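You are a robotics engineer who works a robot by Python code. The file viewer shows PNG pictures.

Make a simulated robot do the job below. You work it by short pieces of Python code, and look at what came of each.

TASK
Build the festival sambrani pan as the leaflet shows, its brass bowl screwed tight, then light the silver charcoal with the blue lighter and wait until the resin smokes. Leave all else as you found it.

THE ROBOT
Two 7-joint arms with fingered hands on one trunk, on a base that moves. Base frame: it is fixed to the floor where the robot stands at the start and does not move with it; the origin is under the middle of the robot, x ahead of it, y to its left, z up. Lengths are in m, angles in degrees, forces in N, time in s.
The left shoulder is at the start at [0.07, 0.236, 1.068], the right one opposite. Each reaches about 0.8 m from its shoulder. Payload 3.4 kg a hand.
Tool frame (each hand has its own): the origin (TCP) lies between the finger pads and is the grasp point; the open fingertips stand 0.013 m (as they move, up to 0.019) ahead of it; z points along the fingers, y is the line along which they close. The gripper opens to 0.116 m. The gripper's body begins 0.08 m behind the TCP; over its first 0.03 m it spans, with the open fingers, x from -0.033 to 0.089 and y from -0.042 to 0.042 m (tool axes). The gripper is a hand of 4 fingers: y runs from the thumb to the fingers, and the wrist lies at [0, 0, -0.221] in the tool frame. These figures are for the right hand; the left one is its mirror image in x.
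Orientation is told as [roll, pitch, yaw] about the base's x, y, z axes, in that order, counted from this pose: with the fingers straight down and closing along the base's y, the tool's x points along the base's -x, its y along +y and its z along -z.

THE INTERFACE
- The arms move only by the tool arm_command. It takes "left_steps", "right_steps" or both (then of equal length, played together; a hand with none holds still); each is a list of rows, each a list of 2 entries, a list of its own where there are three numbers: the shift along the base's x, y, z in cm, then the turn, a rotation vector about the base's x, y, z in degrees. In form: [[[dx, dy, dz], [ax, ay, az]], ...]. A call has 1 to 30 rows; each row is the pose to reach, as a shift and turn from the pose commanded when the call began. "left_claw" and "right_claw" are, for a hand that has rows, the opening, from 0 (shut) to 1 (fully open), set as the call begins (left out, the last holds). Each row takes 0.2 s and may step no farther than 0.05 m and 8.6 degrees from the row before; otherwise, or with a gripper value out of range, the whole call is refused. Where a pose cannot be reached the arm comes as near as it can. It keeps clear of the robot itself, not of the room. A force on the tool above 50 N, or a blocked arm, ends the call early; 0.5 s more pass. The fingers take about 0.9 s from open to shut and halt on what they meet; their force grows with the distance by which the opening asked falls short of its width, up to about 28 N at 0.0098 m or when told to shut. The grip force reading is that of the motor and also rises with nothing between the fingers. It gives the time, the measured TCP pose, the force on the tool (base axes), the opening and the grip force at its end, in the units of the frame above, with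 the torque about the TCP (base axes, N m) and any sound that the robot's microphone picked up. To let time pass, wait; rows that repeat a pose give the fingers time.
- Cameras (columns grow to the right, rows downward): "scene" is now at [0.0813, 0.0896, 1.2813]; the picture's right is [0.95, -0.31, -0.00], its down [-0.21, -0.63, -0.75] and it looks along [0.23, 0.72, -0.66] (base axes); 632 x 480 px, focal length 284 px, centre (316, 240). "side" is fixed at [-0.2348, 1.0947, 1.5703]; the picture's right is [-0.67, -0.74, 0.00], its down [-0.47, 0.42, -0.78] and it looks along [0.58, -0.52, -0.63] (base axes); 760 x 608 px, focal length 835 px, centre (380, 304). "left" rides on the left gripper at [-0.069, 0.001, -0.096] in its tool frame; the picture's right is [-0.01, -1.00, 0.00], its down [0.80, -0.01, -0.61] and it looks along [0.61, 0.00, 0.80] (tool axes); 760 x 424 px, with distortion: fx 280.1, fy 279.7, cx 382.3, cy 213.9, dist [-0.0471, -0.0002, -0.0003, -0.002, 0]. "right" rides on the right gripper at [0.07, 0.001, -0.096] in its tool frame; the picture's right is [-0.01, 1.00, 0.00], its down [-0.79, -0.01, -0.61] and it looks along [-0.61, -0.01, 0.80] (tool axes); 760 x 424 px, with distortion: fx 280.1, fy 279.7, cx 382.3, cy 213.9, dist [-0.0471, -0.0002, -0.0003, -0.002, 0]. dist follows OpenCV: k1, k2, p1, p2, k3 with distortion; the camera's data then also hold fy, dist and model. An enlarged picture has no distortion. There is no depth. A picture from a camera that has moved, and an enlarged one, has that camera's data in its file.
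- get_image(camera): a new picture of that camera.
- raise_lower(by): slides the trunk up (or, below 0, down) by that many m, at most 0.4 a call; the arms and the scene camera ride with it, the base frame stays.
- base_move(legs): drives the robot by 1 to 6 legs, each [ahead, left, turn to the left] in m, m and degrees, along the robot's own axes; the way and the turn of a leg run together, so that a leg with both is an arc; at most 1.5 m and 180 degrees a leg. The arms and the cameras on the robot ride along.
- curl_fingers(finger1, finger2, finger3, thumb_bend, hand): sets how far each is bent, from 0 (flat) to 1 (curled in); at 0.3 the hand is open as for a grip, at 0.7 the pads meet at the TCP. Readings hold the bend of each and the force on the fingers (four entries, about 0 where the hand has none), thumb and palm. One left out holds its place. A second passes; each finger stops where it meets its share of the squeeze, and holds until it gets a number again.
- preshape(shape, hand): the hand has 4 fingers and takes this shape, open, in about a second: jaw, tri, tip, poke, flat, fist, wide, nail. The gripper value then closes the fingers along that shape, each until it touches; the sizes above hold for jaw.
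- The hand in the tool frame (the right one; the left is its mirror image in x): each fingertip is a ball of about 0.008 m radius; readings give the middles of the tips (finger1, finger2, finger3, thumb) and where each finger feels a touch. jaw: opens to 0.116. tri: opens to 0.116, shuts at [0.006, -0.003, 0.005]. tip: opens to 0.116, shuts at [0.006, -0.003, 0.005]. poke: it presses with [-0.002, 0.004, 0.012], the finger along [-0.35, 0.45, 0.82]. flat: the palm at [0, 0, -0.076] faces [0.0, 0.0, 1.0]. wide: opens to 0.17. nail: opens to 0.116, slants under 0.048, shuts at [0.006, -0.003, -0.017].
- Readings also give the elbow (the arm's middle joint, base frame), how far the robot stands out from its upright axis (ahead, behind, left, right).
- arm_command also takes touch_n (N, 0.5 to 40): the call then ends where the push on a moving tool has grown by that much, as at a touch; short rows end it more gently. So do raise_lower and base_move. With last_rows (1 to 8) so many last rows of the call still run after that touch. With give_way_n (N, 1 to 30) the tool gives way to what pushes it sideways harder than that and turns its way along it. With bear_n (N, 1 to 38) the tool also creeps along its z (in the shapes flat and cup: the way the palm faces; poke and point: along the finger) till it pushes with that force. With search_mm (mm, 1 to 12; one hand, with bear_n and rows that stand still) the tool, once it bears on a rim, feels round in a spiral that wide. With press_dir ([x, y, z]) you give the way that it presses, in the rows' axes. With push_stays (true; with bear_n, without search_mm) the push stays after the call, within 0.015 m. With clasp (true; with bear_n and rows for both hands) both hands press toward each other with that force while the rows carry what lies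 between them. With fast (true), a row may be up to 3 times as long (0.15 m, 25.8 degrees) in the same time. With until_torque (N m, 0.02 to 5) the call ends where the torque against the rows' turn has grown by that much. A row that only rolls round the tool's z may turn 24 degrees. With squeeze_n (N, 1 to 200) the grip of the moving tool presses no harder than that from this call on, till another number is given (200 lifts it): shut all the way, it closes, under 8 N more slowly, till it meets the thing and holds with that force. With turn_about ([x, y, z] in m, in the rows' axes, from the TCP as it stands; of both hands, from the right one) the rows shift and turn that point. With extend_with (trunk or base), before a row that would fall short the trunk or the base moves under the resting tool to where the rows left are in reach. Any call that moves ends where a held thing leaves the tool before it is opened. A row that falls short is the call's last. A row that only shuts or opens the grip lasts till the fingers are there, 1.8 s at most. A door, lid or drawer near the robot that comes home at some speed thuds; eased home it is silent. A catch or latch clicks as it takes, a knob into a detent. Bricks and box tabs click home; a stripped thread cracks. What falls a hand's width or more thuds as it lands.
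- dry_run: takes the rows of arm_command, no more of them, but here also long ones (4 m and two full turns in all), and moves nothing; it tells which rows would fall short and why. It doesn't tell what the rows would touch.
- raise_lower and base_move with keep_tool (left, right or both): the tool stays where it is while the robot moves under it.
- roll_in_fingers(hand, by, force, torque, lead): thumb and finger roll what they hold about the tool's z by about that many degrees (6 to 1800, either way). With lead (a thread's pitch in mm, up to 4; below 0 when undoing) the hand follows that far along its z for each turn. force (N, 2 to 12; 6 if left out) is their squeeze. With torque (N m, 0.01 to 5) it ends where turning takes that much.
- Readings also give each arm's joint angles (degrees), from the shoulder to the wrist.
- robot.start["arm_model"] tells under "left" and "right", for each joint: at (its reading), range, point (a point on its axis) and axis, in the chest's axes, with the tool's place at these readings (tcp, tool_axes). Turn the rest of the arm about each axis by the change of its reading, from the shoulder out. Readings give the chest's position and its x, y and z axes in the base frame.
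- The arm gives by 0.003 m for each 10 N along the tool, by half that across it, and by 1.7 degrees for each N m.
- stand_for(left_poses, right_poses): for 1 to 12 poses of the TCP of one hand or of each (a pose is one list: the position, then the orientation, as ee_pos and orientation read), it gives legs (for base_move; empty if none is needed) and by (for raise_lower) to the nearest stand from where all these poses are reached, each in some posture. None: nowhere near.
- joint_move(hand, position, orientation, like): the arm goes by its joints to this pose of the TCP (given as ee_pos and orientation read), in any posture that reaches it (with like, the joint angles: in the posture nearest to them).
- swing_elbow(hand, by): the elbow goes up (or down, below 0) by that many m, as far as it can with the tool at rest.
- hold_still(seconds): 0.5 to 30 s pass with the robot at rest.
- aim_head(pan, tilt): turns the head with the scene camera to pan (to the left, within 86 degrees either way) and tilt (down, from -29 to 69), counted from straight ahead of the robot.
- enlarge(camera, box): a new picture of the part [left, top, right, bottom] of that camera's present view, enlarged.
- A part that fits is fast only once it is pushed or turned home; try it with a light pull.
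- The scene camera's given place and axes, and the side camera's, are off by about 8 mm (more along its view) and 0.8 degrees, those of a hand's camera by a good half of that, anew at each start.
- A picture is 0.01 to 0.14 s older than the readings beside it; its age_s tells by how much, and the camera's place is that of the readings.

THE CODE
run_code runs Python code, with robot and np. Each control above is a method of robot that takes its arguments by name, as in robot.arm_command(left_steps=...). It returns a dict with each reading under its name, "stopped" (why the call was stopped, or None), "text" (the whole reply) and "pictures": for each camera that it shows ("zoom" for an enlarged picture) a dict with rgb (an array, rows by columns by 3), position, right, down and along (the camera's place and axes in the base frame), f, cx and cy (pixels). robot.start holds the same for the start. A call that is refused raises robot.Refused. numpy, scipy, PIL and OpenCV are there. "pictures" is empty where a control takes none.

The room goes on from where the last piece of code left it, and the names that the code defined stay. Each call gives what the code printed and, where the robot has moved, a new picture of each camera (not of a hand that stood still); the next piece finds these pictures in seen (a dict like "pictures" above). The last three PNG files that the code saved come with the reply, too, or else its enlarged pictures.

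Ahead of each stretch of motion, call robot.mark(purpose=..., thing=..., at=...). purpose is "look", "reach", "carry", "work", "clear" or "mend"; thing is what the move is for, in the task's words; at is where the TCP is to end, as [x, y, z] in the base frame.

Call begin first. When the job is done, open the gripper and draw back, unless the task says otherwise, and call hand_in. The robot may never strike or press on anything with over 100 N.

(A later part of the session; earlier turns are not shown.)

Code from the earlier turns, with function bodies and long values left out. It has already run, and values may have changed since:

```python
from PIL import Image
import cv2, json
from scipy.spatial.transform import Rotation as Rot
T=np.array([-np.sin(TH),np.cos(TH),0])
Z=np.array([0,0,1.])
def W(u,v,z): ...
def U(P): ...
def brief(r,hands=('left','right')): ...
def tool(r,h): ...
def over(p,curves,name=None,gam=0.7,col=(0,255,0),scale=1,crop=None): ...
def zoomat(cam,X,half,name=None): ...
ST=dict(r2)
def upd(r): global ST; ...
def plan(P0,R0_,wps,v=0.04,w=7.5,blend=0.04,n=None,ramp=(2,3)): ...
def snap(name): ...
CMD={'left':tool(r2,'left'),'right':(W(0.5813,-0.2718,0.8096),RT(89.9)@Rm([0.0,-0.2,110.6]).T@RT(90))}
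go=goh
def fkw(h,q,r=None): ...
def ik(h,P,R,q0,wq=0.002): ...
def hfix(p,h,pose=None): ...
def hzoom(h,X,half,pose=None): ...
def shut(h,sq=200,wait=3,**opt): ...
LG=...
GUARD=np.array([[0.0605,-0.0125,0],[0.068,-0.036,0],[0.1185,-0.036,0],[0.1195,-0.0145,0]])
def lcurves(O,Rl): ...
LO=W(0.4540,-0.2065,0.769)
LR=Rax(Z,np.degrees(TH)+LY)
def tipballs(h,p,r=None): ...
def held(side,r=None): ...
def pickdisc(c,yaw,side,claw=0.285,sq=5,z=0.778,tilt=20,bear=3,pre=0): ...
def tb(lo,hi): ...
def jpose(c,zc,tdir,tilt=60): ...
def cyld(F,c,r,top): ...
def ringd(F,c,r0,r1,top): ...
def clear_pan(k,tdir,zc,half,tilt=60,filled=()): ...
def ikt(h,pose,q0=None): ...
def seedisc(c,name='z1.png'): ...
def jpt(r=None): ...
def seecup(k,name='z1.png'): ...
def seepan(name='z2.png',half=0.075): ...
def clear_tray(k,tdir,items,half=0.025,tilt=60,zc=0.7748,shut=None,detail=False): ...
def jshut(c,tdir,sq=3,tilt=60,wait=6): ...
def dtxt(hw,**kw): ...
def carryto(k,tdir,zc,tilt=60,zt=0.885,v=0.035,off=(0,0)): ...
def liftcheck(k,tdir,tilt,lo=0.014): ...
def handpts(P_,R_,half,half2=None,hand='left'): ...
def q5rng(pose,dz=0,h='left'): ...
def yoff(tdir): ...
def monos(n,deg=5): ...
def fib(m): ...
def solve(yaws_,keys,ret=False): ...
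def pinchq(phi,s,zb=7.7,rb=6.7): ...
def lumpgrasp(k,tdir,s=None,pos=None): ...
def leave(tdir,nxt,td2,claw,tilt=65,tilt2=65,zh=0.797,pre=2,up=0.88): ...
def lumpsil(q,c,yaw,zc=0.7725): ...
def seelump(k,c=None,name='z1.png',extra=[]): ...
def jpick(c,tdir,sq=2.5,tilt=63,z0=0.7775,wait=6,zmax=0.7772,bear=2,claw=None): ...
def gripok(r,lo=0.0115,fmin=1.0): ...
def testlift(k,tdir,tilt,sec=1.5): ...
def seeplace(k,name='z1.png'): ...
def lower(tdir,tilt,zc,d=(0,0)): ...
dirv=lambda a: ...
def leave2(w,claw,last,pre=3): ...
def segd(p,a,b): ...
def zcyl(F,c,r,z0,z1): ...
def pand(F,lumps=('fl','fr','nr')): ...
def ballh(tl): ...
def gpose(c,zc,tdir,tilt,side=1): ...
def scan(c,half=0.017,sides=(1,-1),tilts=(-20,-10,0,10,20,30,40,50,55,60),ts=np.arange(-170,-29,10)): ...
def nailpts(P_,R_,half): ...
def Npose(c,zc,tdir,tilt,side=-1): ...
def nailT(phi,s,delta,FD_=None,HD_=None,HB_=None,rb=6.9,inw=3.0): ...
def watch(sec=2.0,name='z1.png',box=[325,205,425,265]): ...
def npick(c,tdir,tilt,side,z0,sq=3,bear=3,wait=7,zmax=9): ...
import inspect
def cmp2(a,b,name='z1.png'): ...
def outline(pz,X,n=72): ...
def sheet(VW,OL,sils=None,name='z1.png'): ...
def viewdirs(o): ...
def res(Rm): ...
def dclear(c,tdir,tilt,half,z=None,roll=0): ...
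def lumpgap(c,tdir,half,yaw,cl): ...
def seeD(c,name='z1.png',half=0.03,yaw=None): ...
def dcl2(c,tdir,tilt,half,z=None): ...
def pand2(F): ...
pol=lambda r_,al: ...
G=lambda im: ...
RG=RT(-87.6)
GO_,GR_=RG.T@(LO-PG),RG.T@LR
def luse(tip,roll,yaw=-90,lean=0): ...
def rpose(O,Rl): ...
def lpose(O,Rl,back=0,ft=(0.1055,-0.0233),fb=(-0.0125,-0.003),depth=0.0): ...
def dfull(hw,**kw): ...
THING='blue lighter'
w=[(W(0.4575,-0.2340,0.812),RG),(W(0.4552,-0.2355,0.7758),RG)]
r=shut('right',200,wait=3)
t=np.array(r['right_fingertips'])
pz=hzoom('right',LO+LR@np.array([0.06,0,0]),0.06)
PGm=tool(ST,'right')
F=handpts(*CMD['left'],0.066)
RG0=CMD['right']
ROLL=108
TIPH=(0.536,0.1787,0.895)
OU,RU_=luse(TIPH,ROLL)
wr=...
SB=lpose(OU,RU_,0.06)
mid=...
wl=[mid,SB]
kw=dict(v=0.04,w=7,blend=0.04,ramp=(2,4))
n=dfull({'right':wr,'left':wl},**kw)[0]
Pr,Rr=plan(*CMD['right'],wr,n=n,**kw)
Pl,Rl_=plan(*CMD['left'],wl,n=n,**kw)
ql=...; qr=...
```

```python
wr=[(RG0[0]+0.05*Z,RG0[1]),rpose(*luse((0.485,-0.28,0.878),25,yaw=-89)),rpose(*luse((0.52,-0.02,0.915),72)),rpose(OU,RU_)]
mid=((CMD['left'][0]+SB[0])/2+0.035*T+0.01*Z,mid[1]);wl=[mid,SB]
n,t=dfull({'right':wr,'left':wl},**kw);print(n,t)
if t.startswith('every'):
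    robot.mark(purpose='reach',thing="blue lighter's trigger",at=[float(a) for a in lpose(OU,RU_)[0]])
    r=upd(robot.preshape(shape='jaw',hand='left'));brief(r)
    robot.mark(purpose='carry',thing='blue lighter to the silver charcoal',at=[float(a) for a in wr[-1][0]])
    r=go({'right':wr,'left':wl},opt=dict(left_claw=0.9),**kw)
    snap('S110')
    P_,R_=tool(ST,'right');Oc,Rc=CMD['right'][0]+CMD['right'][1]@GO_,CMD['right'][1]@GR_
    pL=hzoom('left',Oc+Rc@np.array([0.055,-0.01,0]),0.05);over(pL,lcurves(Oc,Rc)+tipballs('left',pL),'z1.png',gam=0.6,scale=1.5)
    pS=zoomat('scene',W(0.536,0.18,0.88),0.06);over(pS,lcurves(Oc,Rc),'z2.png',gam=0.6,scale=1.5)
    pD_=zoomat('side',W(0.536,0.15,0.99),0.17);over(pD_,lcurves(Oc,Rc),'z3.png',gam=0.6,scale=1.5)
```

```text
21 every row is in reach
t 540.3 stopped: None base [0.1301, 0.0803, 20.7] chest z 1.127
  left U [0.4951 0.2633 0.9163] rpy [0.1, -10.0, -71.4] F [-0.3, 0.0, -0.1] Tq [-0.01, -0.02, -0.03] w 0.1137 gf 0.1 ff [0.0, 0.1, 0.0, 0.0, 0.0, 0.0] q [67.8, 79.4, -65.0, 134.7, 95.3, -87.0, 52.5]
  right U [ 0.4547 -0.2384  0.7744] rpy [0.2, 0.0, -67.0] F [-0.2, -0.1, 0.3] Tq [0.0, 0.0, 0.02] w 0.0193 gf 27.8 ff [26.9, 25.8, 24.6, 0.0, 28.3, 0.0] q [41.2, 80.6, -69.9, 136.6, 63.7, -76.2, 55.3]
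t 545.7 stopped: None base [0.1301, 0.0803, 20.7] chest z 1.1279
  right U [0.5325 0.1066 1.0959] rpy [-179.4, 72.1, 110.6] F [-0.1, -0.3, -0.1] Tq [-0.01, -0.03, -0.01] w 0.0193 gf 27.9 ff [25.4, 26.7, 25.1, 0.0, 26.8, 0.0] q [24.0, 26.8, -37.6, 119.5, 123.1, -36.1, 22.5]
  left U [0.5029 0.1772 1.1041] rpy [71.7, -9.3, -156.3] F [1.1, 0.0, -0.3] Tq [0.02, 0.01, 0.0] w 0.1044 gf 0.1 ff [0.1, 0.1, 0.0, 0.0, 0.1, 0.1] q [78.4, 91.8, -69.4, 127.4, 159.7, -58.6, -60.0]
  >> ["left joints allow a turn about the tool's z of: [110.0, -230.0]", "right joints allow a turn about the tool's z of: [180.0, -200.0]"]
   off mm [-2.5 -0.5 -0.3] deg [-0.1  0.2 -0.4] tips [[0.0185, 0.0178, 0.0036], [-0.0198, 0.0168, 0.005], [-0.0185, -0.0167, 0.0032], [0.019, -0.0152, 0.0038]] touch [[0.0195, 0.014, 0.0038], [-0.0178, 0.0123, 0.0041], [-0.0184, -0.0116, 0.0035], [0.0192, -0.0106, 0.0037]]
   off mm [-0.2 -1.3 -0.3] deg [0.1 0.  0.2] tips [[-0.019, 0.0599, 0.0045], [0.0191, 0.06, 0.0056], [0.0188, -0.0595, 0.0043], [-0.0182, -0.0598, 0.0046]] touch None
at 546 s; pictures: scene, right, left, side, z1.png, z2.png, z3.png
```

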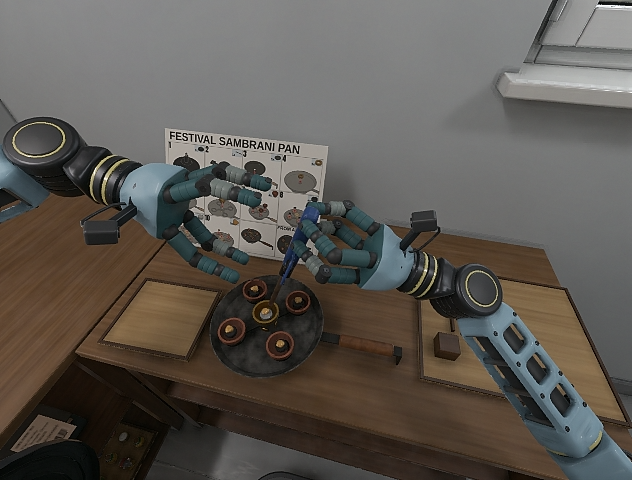

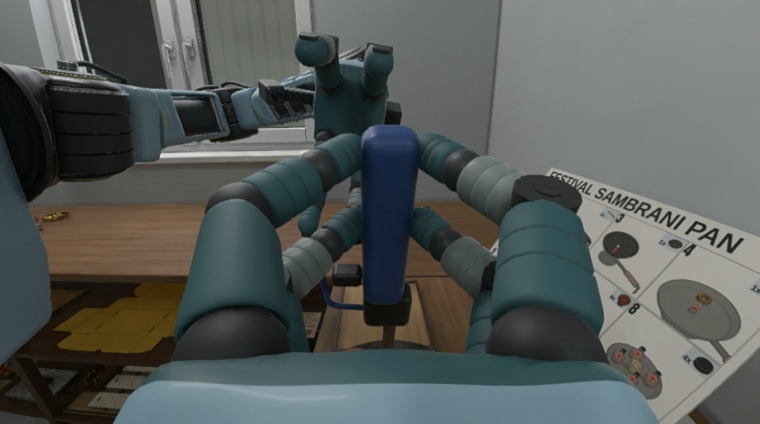

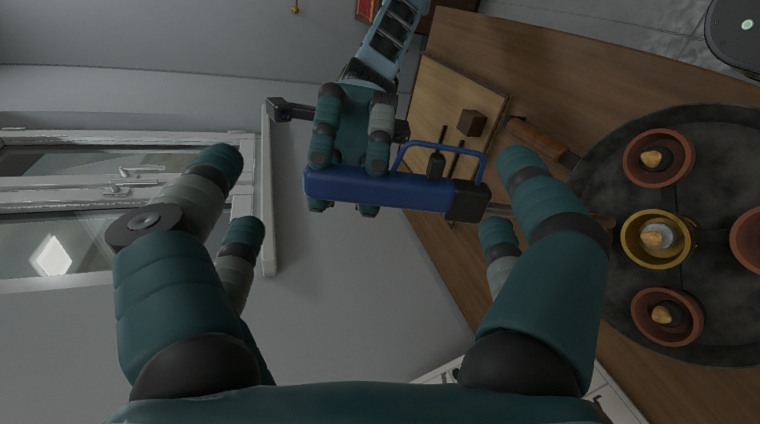

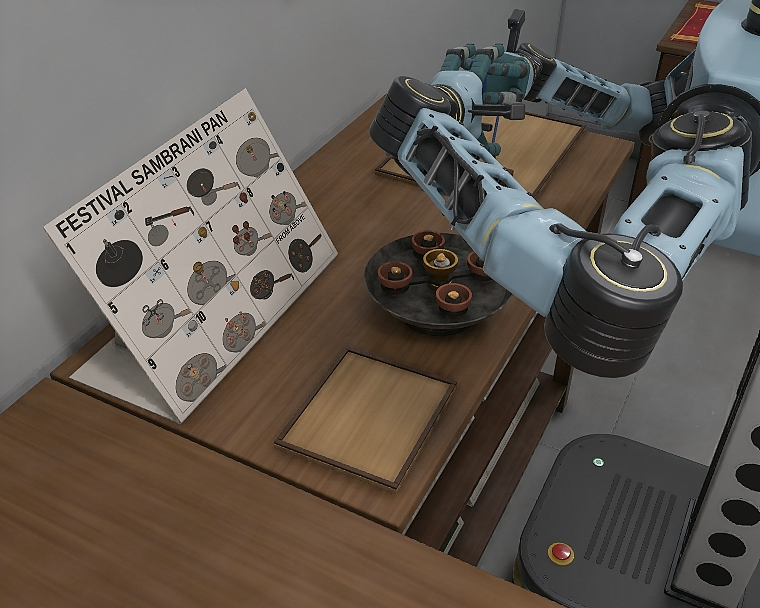

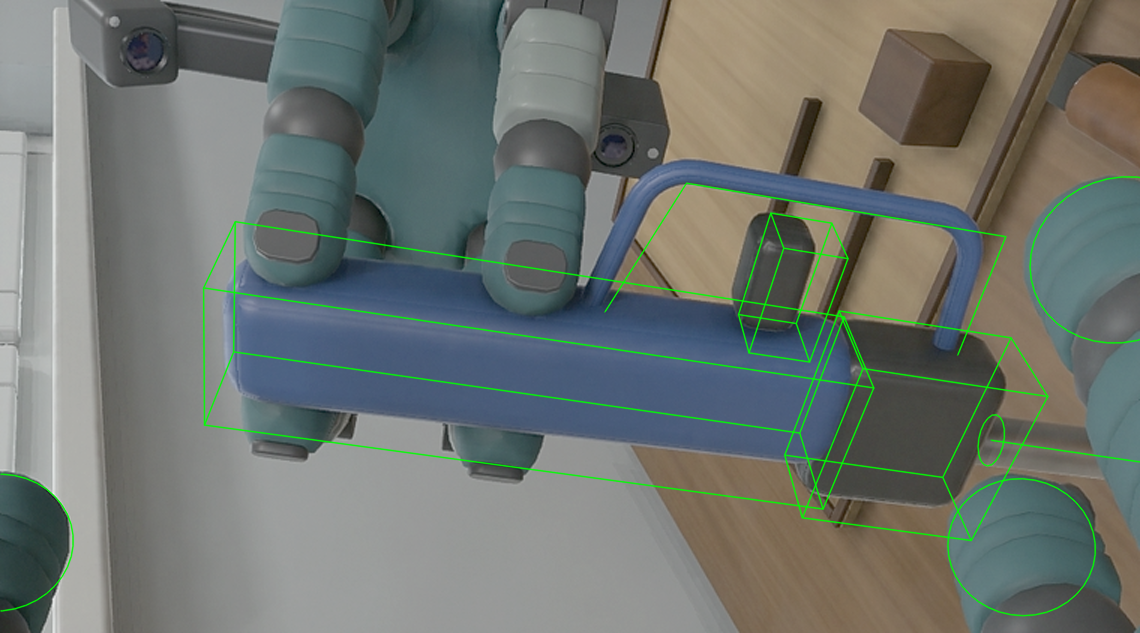

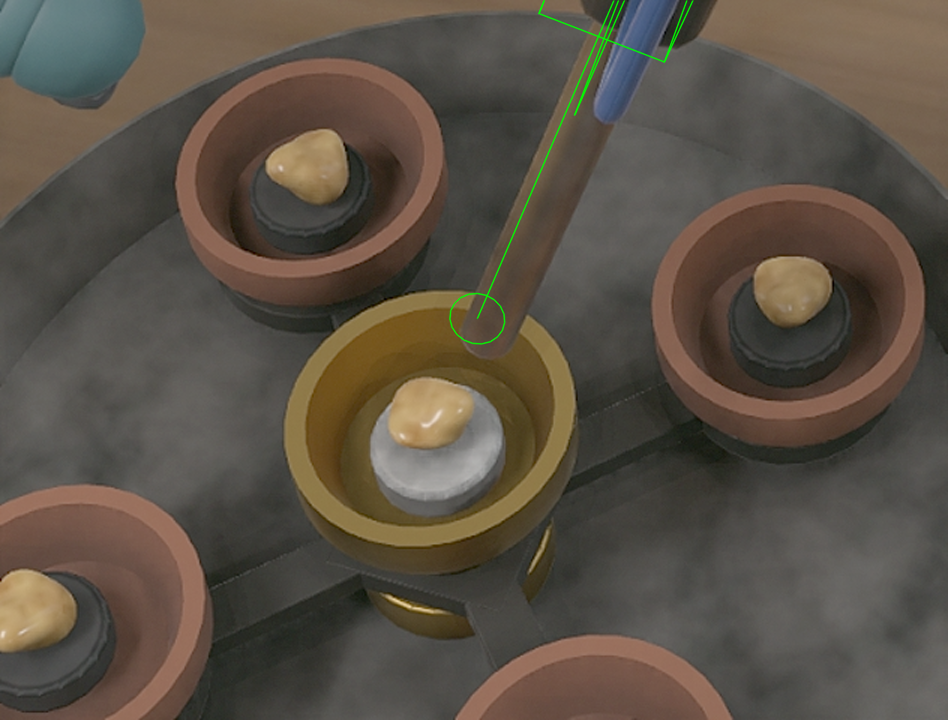

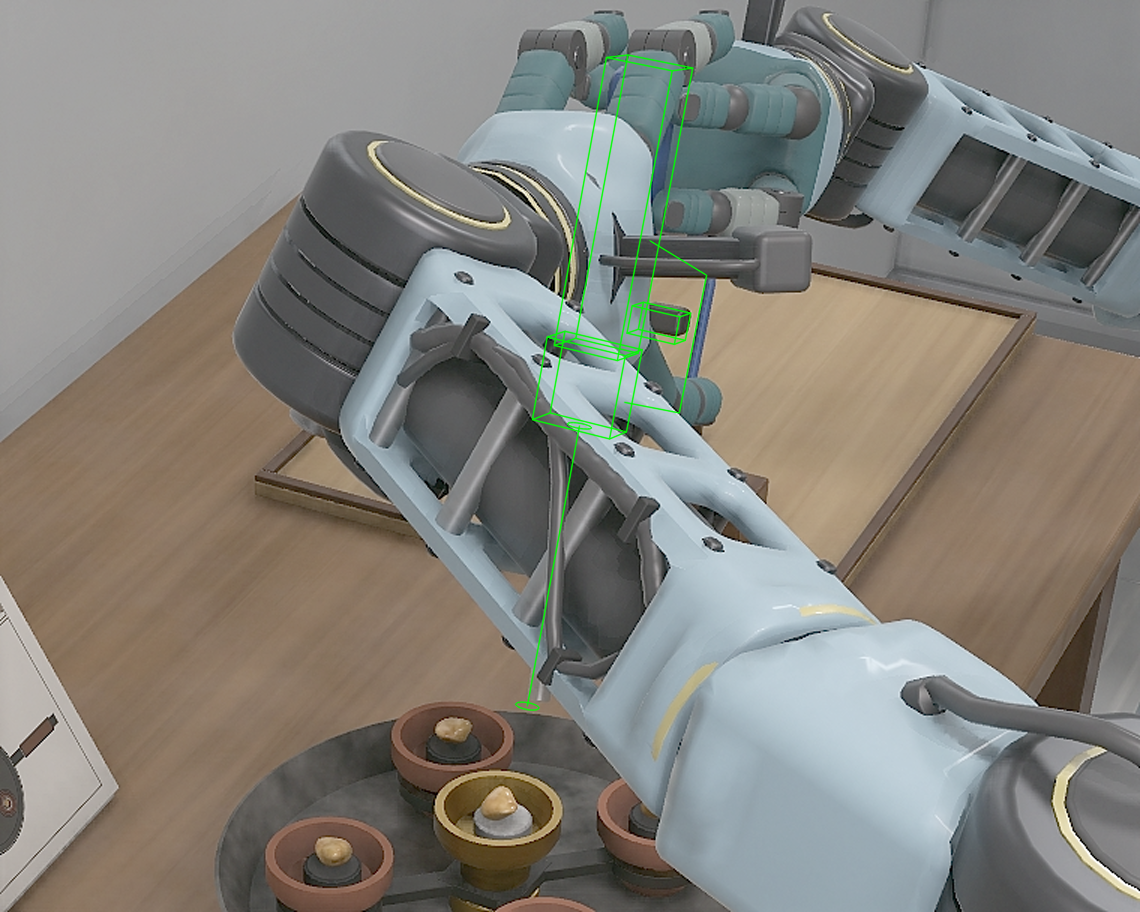

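```python
pS2=zoomat('scene',W(0.52,0.15,1.07),0.075);over(pS2,lcurves(Oc,Rc)+tipballs('left',pS2),'z1.png',gam=0.6,scale=2)
pR=hzoom('right',Oc+Rc@np.array([0.03,-0.02,-0.03]),0.085);over(pR,lcurves(Oc,Rc)+tipballs('left',pR),'z2.png',gam=0.6,scale=1.8)
pL2=hzoom('left',Oc+Rc@np.array([0.1,-0.02,0]),0.026);over(pL2,lcurves(Oc,Rc),'z3.png',gam=0.6,scale=1.5)
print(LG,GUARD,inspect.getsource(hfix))
```

```text
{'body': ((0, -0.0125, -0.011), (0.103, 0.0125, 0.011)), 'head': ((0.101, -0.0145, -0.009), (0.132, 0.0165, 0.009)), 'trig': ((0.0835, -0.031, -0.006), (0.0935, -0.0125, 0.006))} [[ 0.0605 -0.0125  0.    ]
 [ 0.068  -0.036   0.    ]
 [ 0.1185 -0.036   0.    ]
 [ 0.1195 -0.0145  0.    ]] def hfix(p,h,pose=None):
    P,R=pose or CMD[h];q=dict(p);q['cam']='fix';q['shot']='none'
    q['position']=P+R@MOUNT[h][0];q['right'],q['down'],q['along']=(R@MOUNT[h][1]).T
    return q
at 546 s; pictures: z1.png, z2.png, z3.png
```

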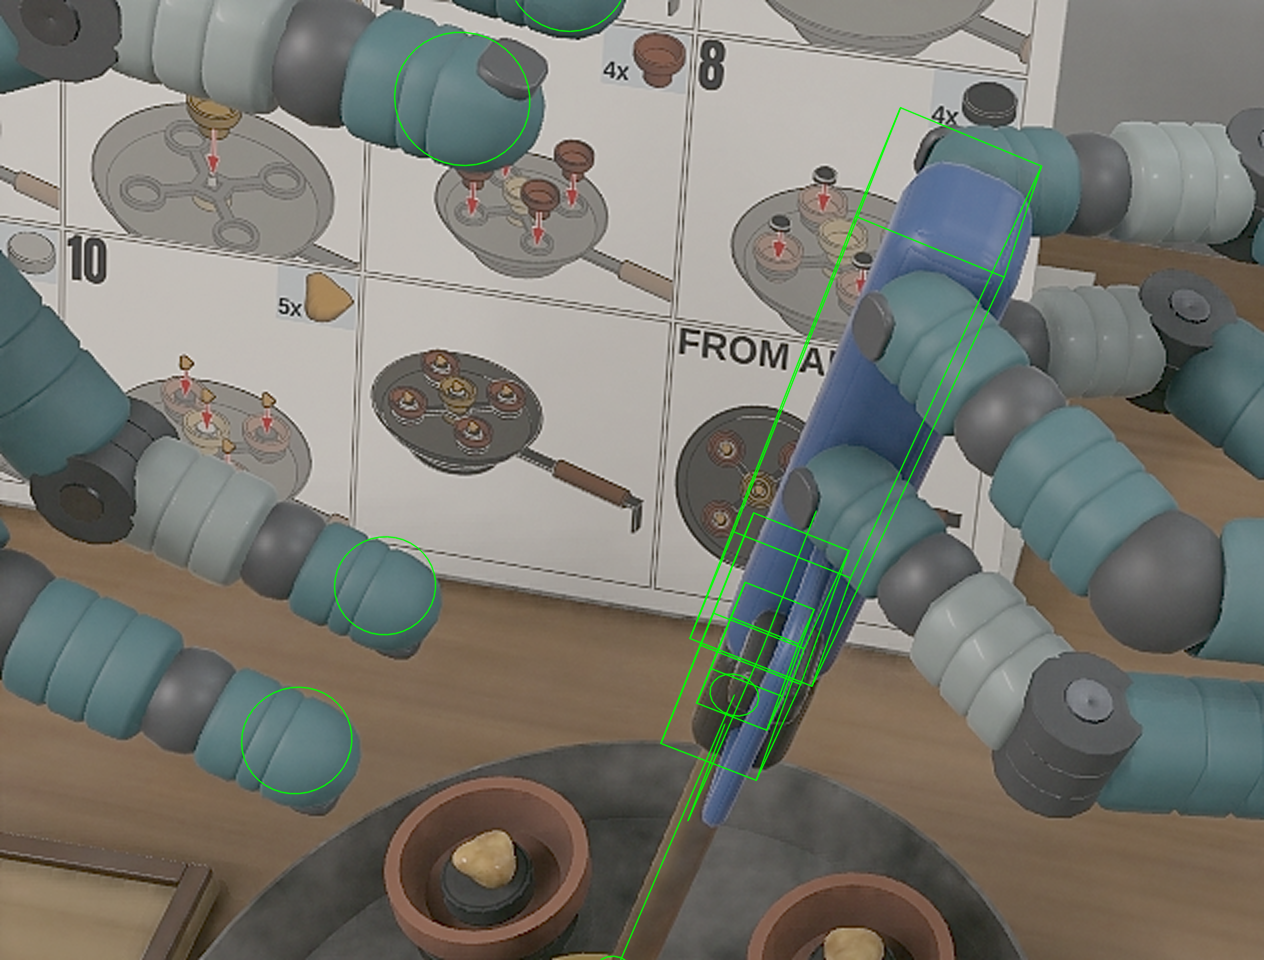

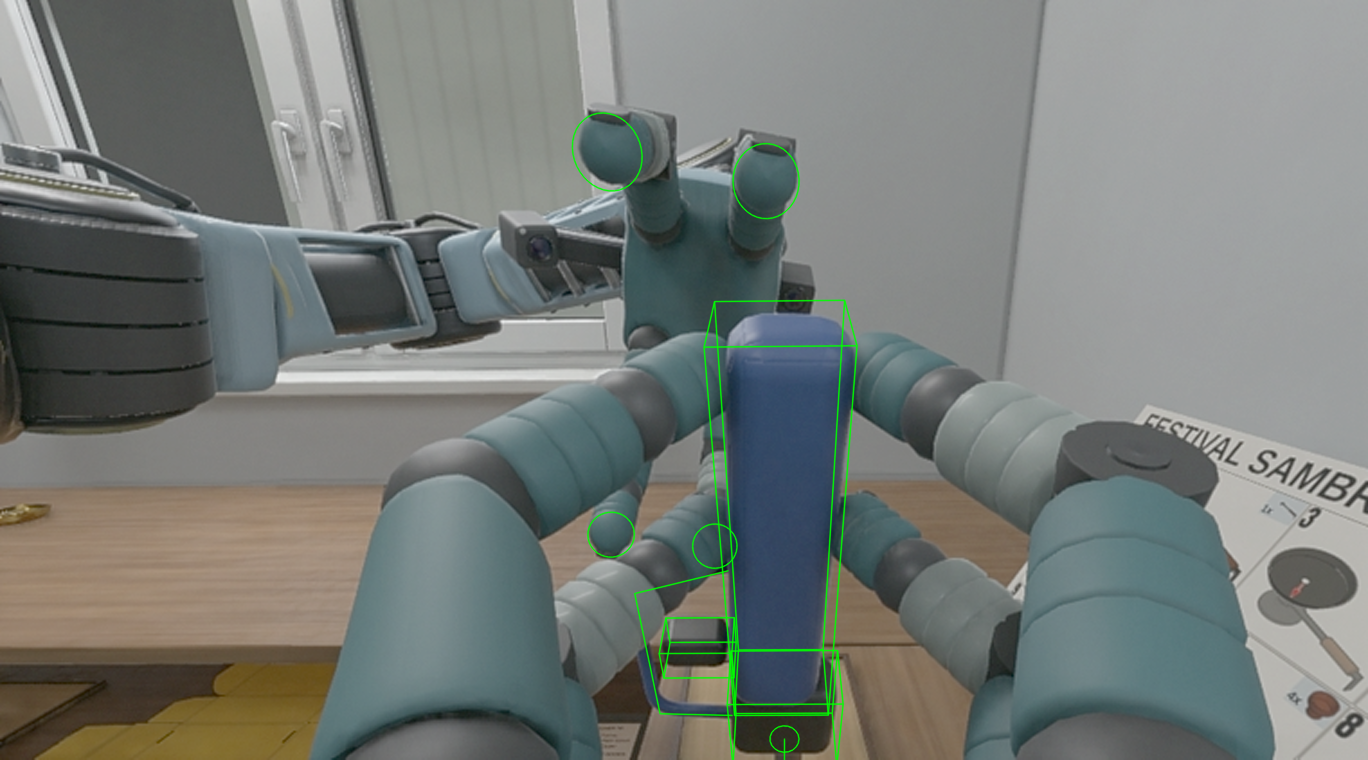

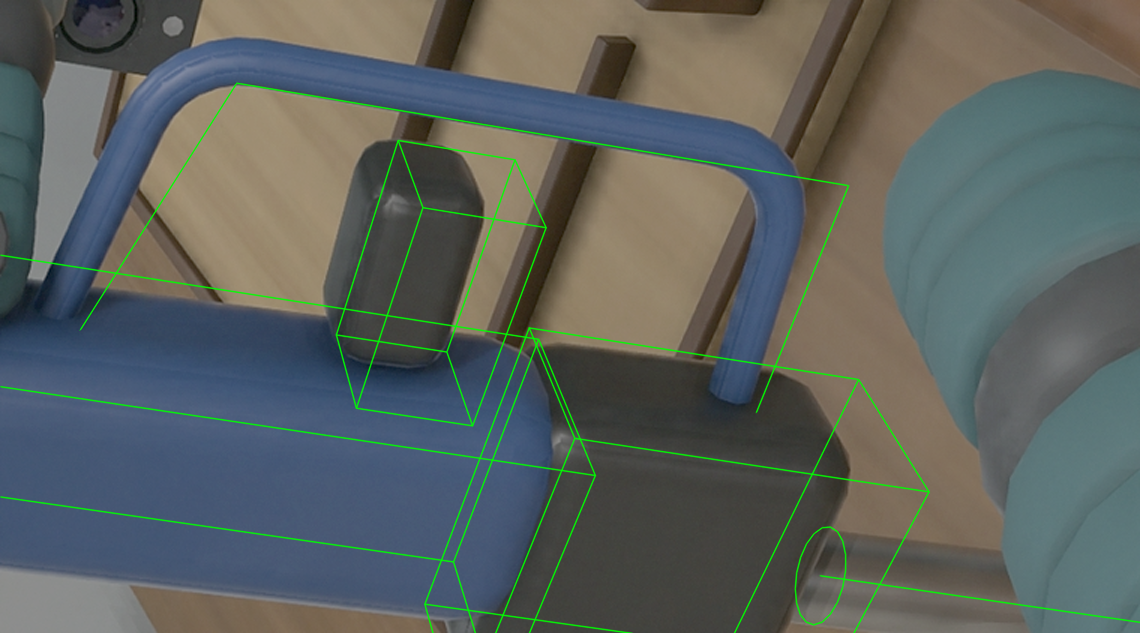

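```python
LPK=dict(ft=(0.1025,-0.0253),fb=(-0.015,-0.003),depth=0.0018)
robot.mark(purpose='reach',thing="blue lighter's trigger",at=[float(a) for a in lpose(Oc,Rc,-0.002,**LPK)[0]])
w=[lpose(Oc,Rc,0.016,**LPK)]
n,t=dfull({'left':w+[lpose(Oc,Rc,-0.003,**LPK)]},v=0.012);print(n,t)
if t.startswith('every'):
    r=go({'left':w},v=0.014,ramp=(1.5,2))
    snap('S111')
    def ghost(p,pose):
        P_,R_=pose;c=[P_+R_@np.array(t) for t in ST['left_fingertips'][1:3]]
        return [np.array([a+0.008*(np.cos(s)*R_[:,0]+np.sin(s)*R_[:,1]) for s in np.linspace(0,2*np.pi,30)]) for a in c]
    GH=ghost(None,lpose(Oc,Rc,0,**LPK))
    pL2=hzoom('left',Oc+Rc@np.array([0.1,-0.02,0]),0.028);over(pL2,GH,'z1.png',gam=0.6,scale=1.5)
    pR=hzoom('right',Oc+Rc@np.array([0.095,-0.02,0]),0.035);over(pR,GH+tipballs('left',pR),'z2.png',gam=0.55,scale=1.5)
    pS2=zoomat('scene',W(0.52,0.13,1.07),0.075);over(pS2,tipballs('left',pS2),'z3.png',gam=0.6,scale=1.6)
```

```text
8 every row is in reach
t 547.1 stopped: None base [0.1301, 0.0803, 20.7] chest z 1.1279
  left U [0.5008 0.1328 1.0944] rpy [71.9, -10.0, -156.4] F [-0.6, 0.3, 0.4] Tq [-0.02, 0.0, 0.0] w 0.1044 gf 0.1 ff [0.0, 0.1, 0.1, 0.0, 0.0, 0.1] q [76.9, 85.8, -69.6, 131.3, 154.6, -50.1, -55.0]
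  >> ["left joints allow a turn about the tool's z of: [120.0, -230.0]"]
   off mm [-1.4 -1.2  1.2] deg [-0.2 -0.2 -0.2] tips [[-0.019, 0.0599, 0.0045], [0.0191, 0.06, 0.0056], [0.0188, -0.0595, 0.0043], [-0.0182, -0.0598, 0.0046]] touch None
at 547 s; pictures: scene, left, side, z1.png, z2.png, z3.png
```

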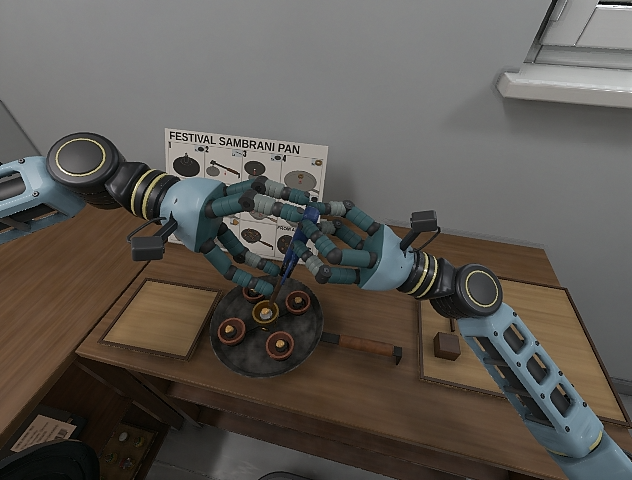

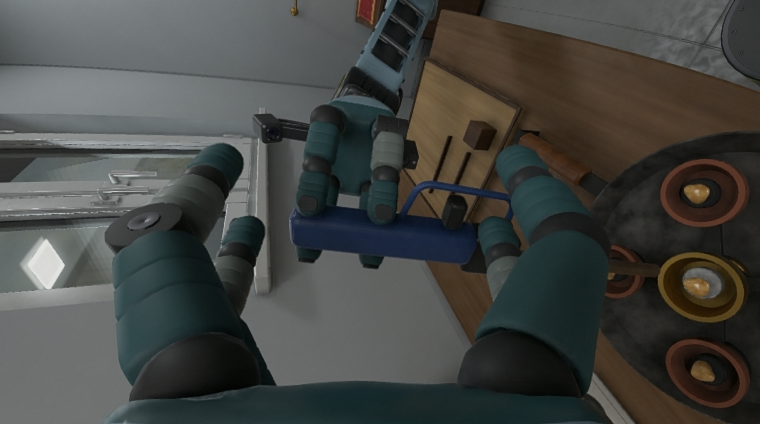

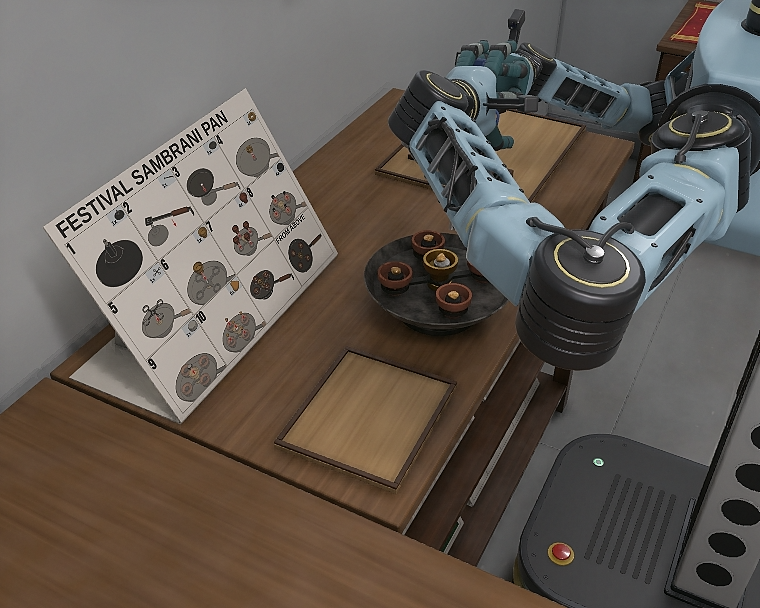

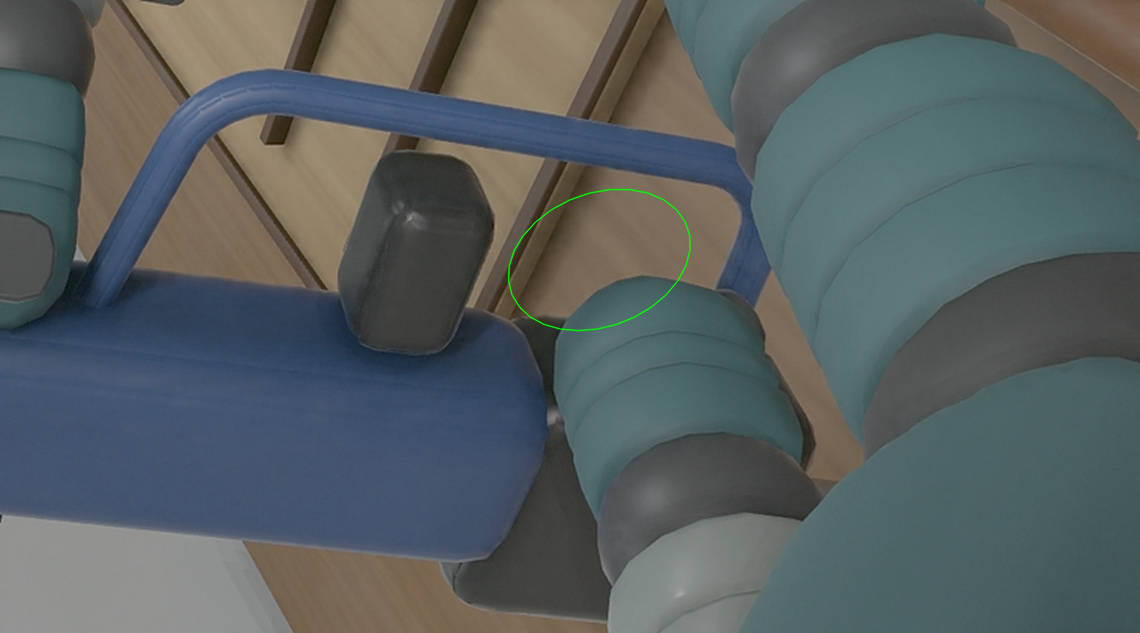

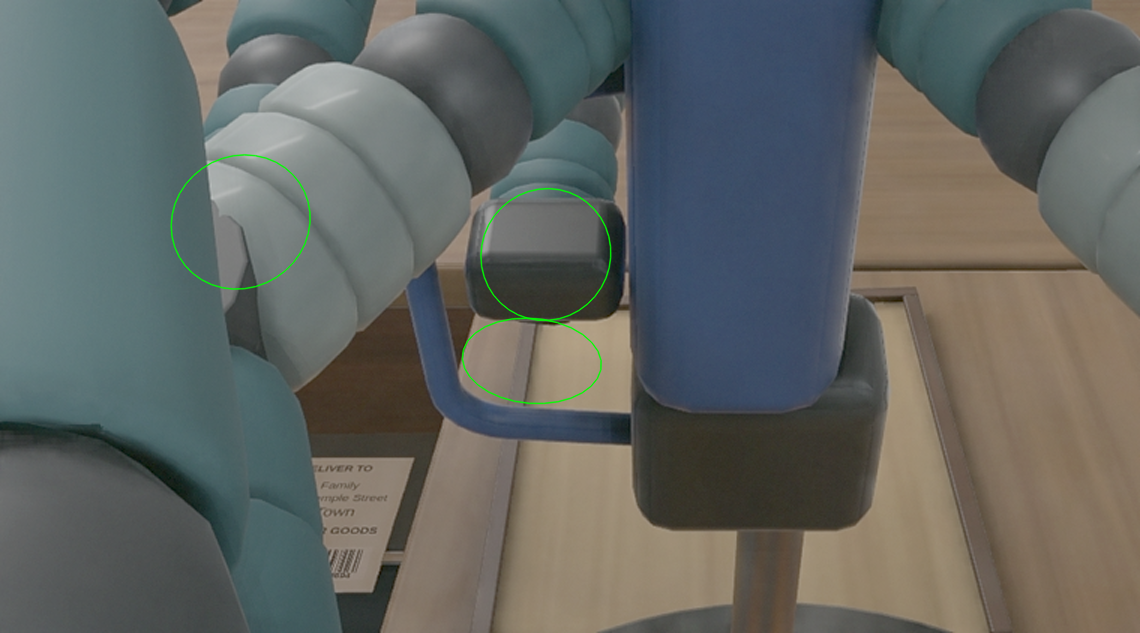

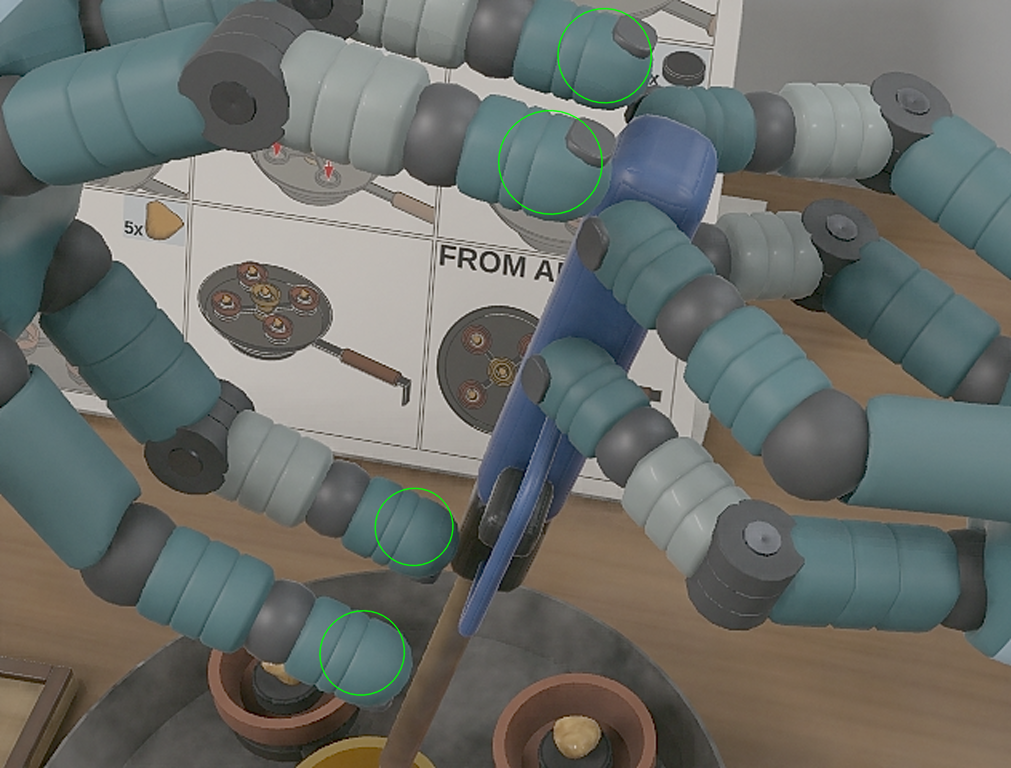

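```python
LPK['ft']=(0.1022,-0.0249);LPK['fb']=(-0.0153,-0.0026)
r=go({'left':[lpose(Oc,Rc,-0.002,**LPK)]},v=0.005,ramp=(1,1.5),opt=dict(touch_n=5));brief(r,['right'])
snap('S112')
pL2=hzoom('left',Oc+Rc@np.array([0.05,-0.015,0]),0.05);over(pL2,[],'z1.png',gam=0.6,scale=1.5)
pR=hzoom('right',Oc+Rc@np.array([0.05,-0.01,0]),0.075);over(pR,tipballs('left',pR),'z2.png',gam=0.55,scale=1.5)
pS2=zoomat('scene',W(0.53,0.15,1.0),0.11);over(pS2,[],'z3.png',gam=0.6,scale=1.6)
```

```text
t 548.5 stopped: None base [0.1301, 0.0803, 20.7] chest z 1.1279
  left U [0.5021 0.1155 1.087 ] rpy [71.8, -10.0, -156.4] F [0.0, 0.5, 0.3] Tq [0.02, 0.01, -0.03] w 0.1044 gf 0.1 ff [0.0, 0.0, 0.0, 0.1, 0.0, 0.0] q [76.4, 82.9, -70.0, 132.2, 151.7, -46.9, -52.9]
  >> ["left joints allow a turn about the tool's z of: [120.0, -230.0]"]
   off mm [-0.5 -1.3 -0.9] deg [-0.1 -0.2 -0.2] tips [[-0.019, 0.0599, 0.0045], [0.0191, 0.06, 0.0056], [0.0188, -0.0595, 0.0043], [-0.0182, -0.0598, 0.0046]] touch None
t 548.5 stopped: None base [0.1301, 0.0803, 20.7] chest z 1.1279
  right U [0.5325 0.1063 1.0959] rpy [-179.4, 72.1, 110.7] F [-0.1, 0.7, -1.2] Tq [0.02, -0.02, 0.01] w 0.0191 gf 28.0 ff [25.7, 28.0, 25.6, 0.0, 28.0, 0.0] q [24.0, 26.8, -37.6, 119.5, 123.1, -36.1, 22.5]
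  >> ["left joints allow a turn about the tool's z of: [120.0, -230.0]"]
at 549 s; pictures: scene, left, side, z1.png, z2.png, z3.png
```

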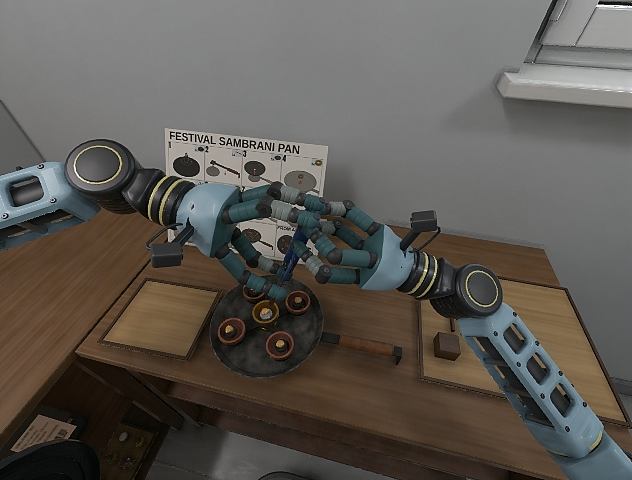

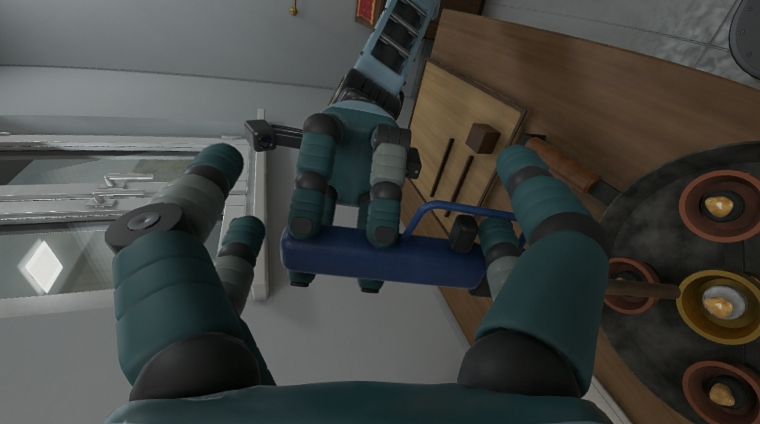

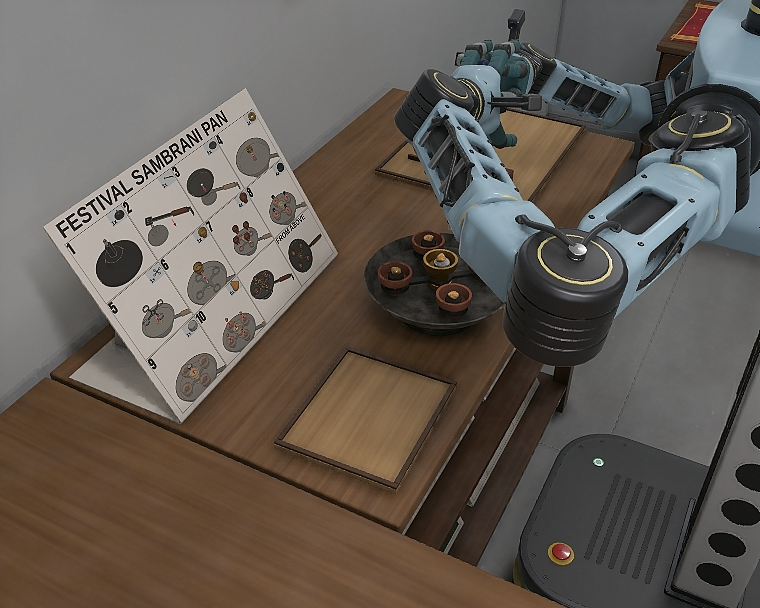

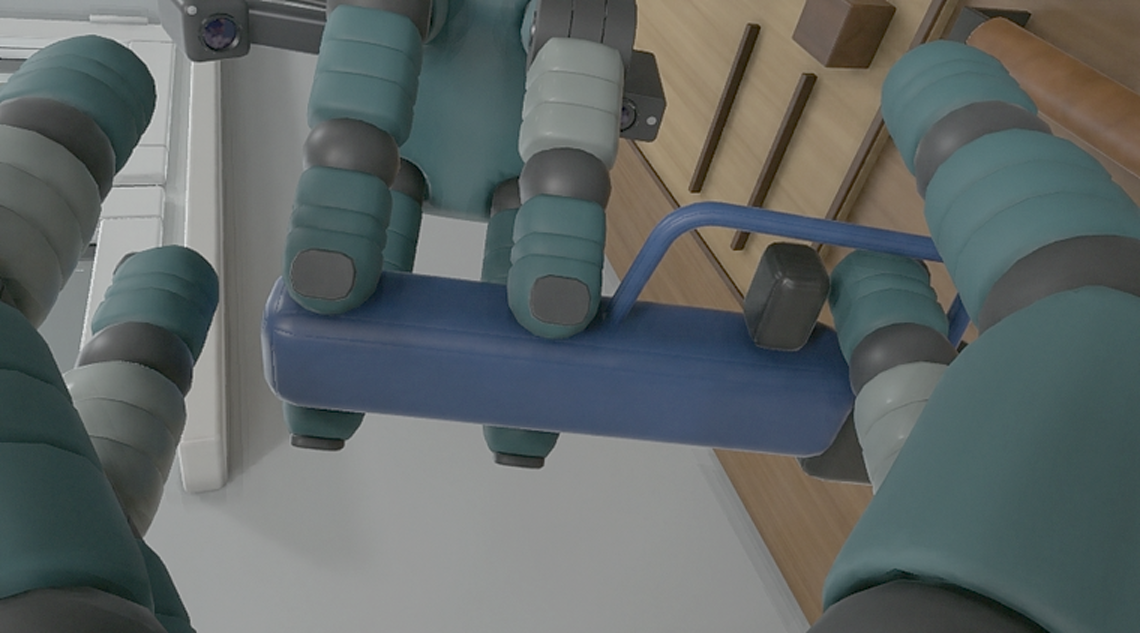

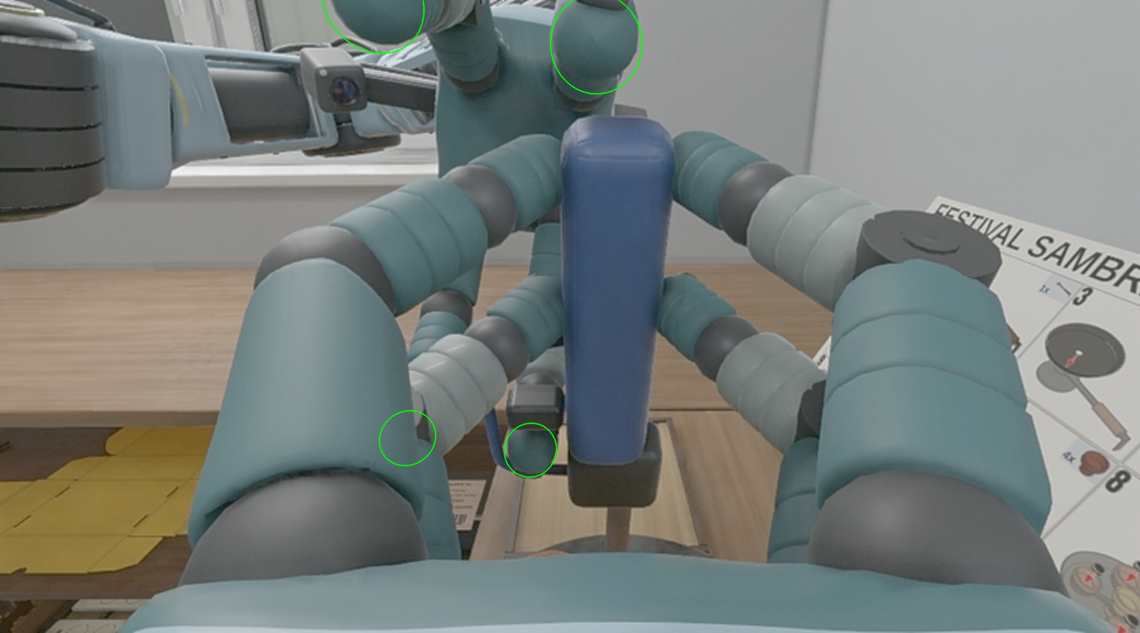

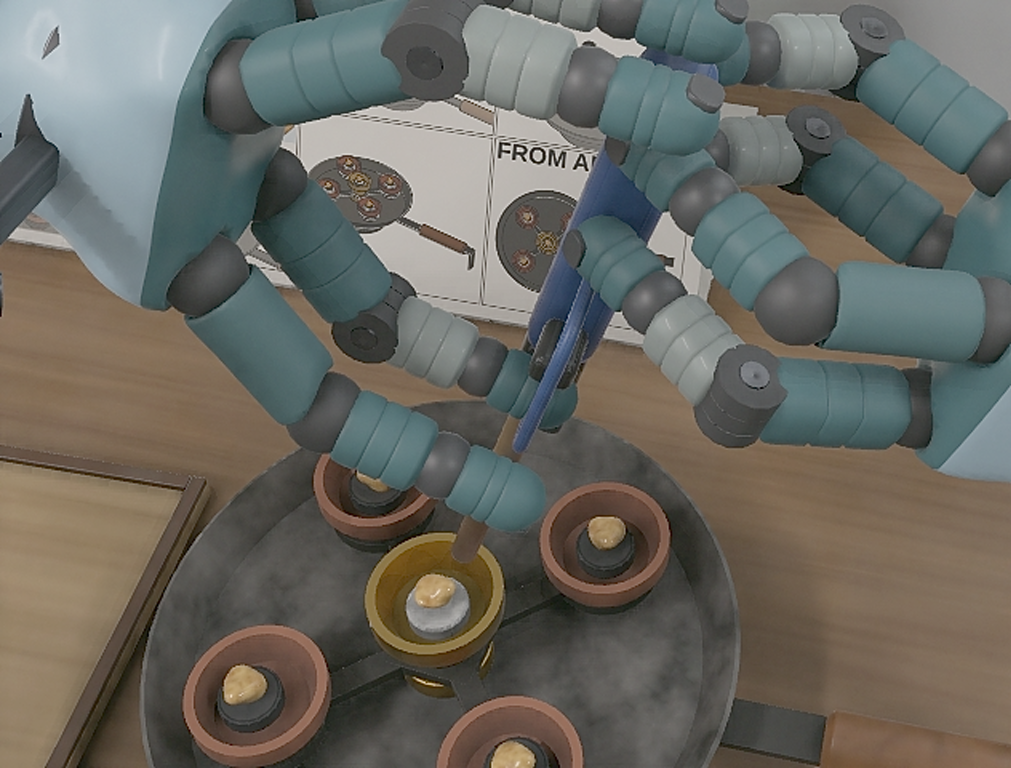

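```python
robot.mark(purpose='work',thing="blue lighter's trigger",at=[float(a) for a in lpose(Oc,Rc,-0.0008,**LPK)[0]])
r=go({'left':[lpose(Oc,Rc,-0.0008,**LPK)]},n=3,opt=dict(left_claw=0.66,squeeze_n=18));brief(r,['right']);print([l for l in r['text'].split('\n') if 'sound' in l.lower() or 'click' in l.lower()])
snap('S113')
def seeflame():
    p1=zoomat('scene',W(0.537,0.185,0.87),0.04);p2=zoomat('side',W(0.537,0.185,0.87),0.04);p3=hzoom('left',W(0.537,0.185,0.865),0.035)
    ims=[cv2.resize((255*(p['rgb']/255.)**0.75).astype(np.uint8),(int(480*p['rgb'].shape[1]/p['rgb'].shape[0]),480)) for p in (p1,p2,p3)]
    Image.fromarray(np.hstack(ims)).save('z2.png');return p1,p2,p3
pL2=hzoom('left',Oc+Rc@np.array([0.05,-0.015,0]),0.05);over(pL2,[],'z1.png',gam=0.6,scale=1.5)
FP=seeflame()
```

```text
t 550.8 stopped: None base [0.1301, 0.0803, 20.7] chest z 1.1279
  left U [0.5019 0.1151 1.0868] rpy [71.8, -10.0, -156.4] F [-0.3, -2.1, -1.1] Tq [0.05, 0.01, -0.06] w 0.0779 gf 0.0 ff [0.0, 5.4, 6.1, 0.0, 0.0, 0.1] q [76.4, 82.8, -70.0, 132.1, 151.7, -46.9, -52.8]
  >> ["left joints allow a turn about the tool's z of: [120.0, -230.0]", 'heard: click, click']
   off mm [-0.6 -2.8 -1.5] deg [-0.1 -0.2 -0.2] tips [[-0.0186, 0.0463, 0.0051], [0.0187, 0.0491, 0.0041], [0.0187, -0.05, 0.004], [-0.0183, -0.0464, 0.0051]] touch [None, [0.0187, 0.0435, 0.0038], [0.0184, -0.0446, 0.0038], None]
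t 550.8 stopped: None base [0.1301, 0.0803, 20.7] chest z 1.1279
  right U [0.5326 0.1069 1.0962] rpy [-179.4, 72.1, 110.9] F [-0.6, 1.3, 1.3] Tq [-0.01, 0.03, -0.01] w 0.0191 gf 27.5 ff [25.9, 27.9, 25.7, 0.1, 27.4, 0.0] q [24.1, 26.8, -37.7, 119.5, 123.1, -35.9, 22.6]
  >> ["left joints allow a turn about the tool's z of: [120.0, -230.0]", 'heard: click, click']
['heard: click, click']
at 551 s; pictures: scene, left, side, z1.png
```

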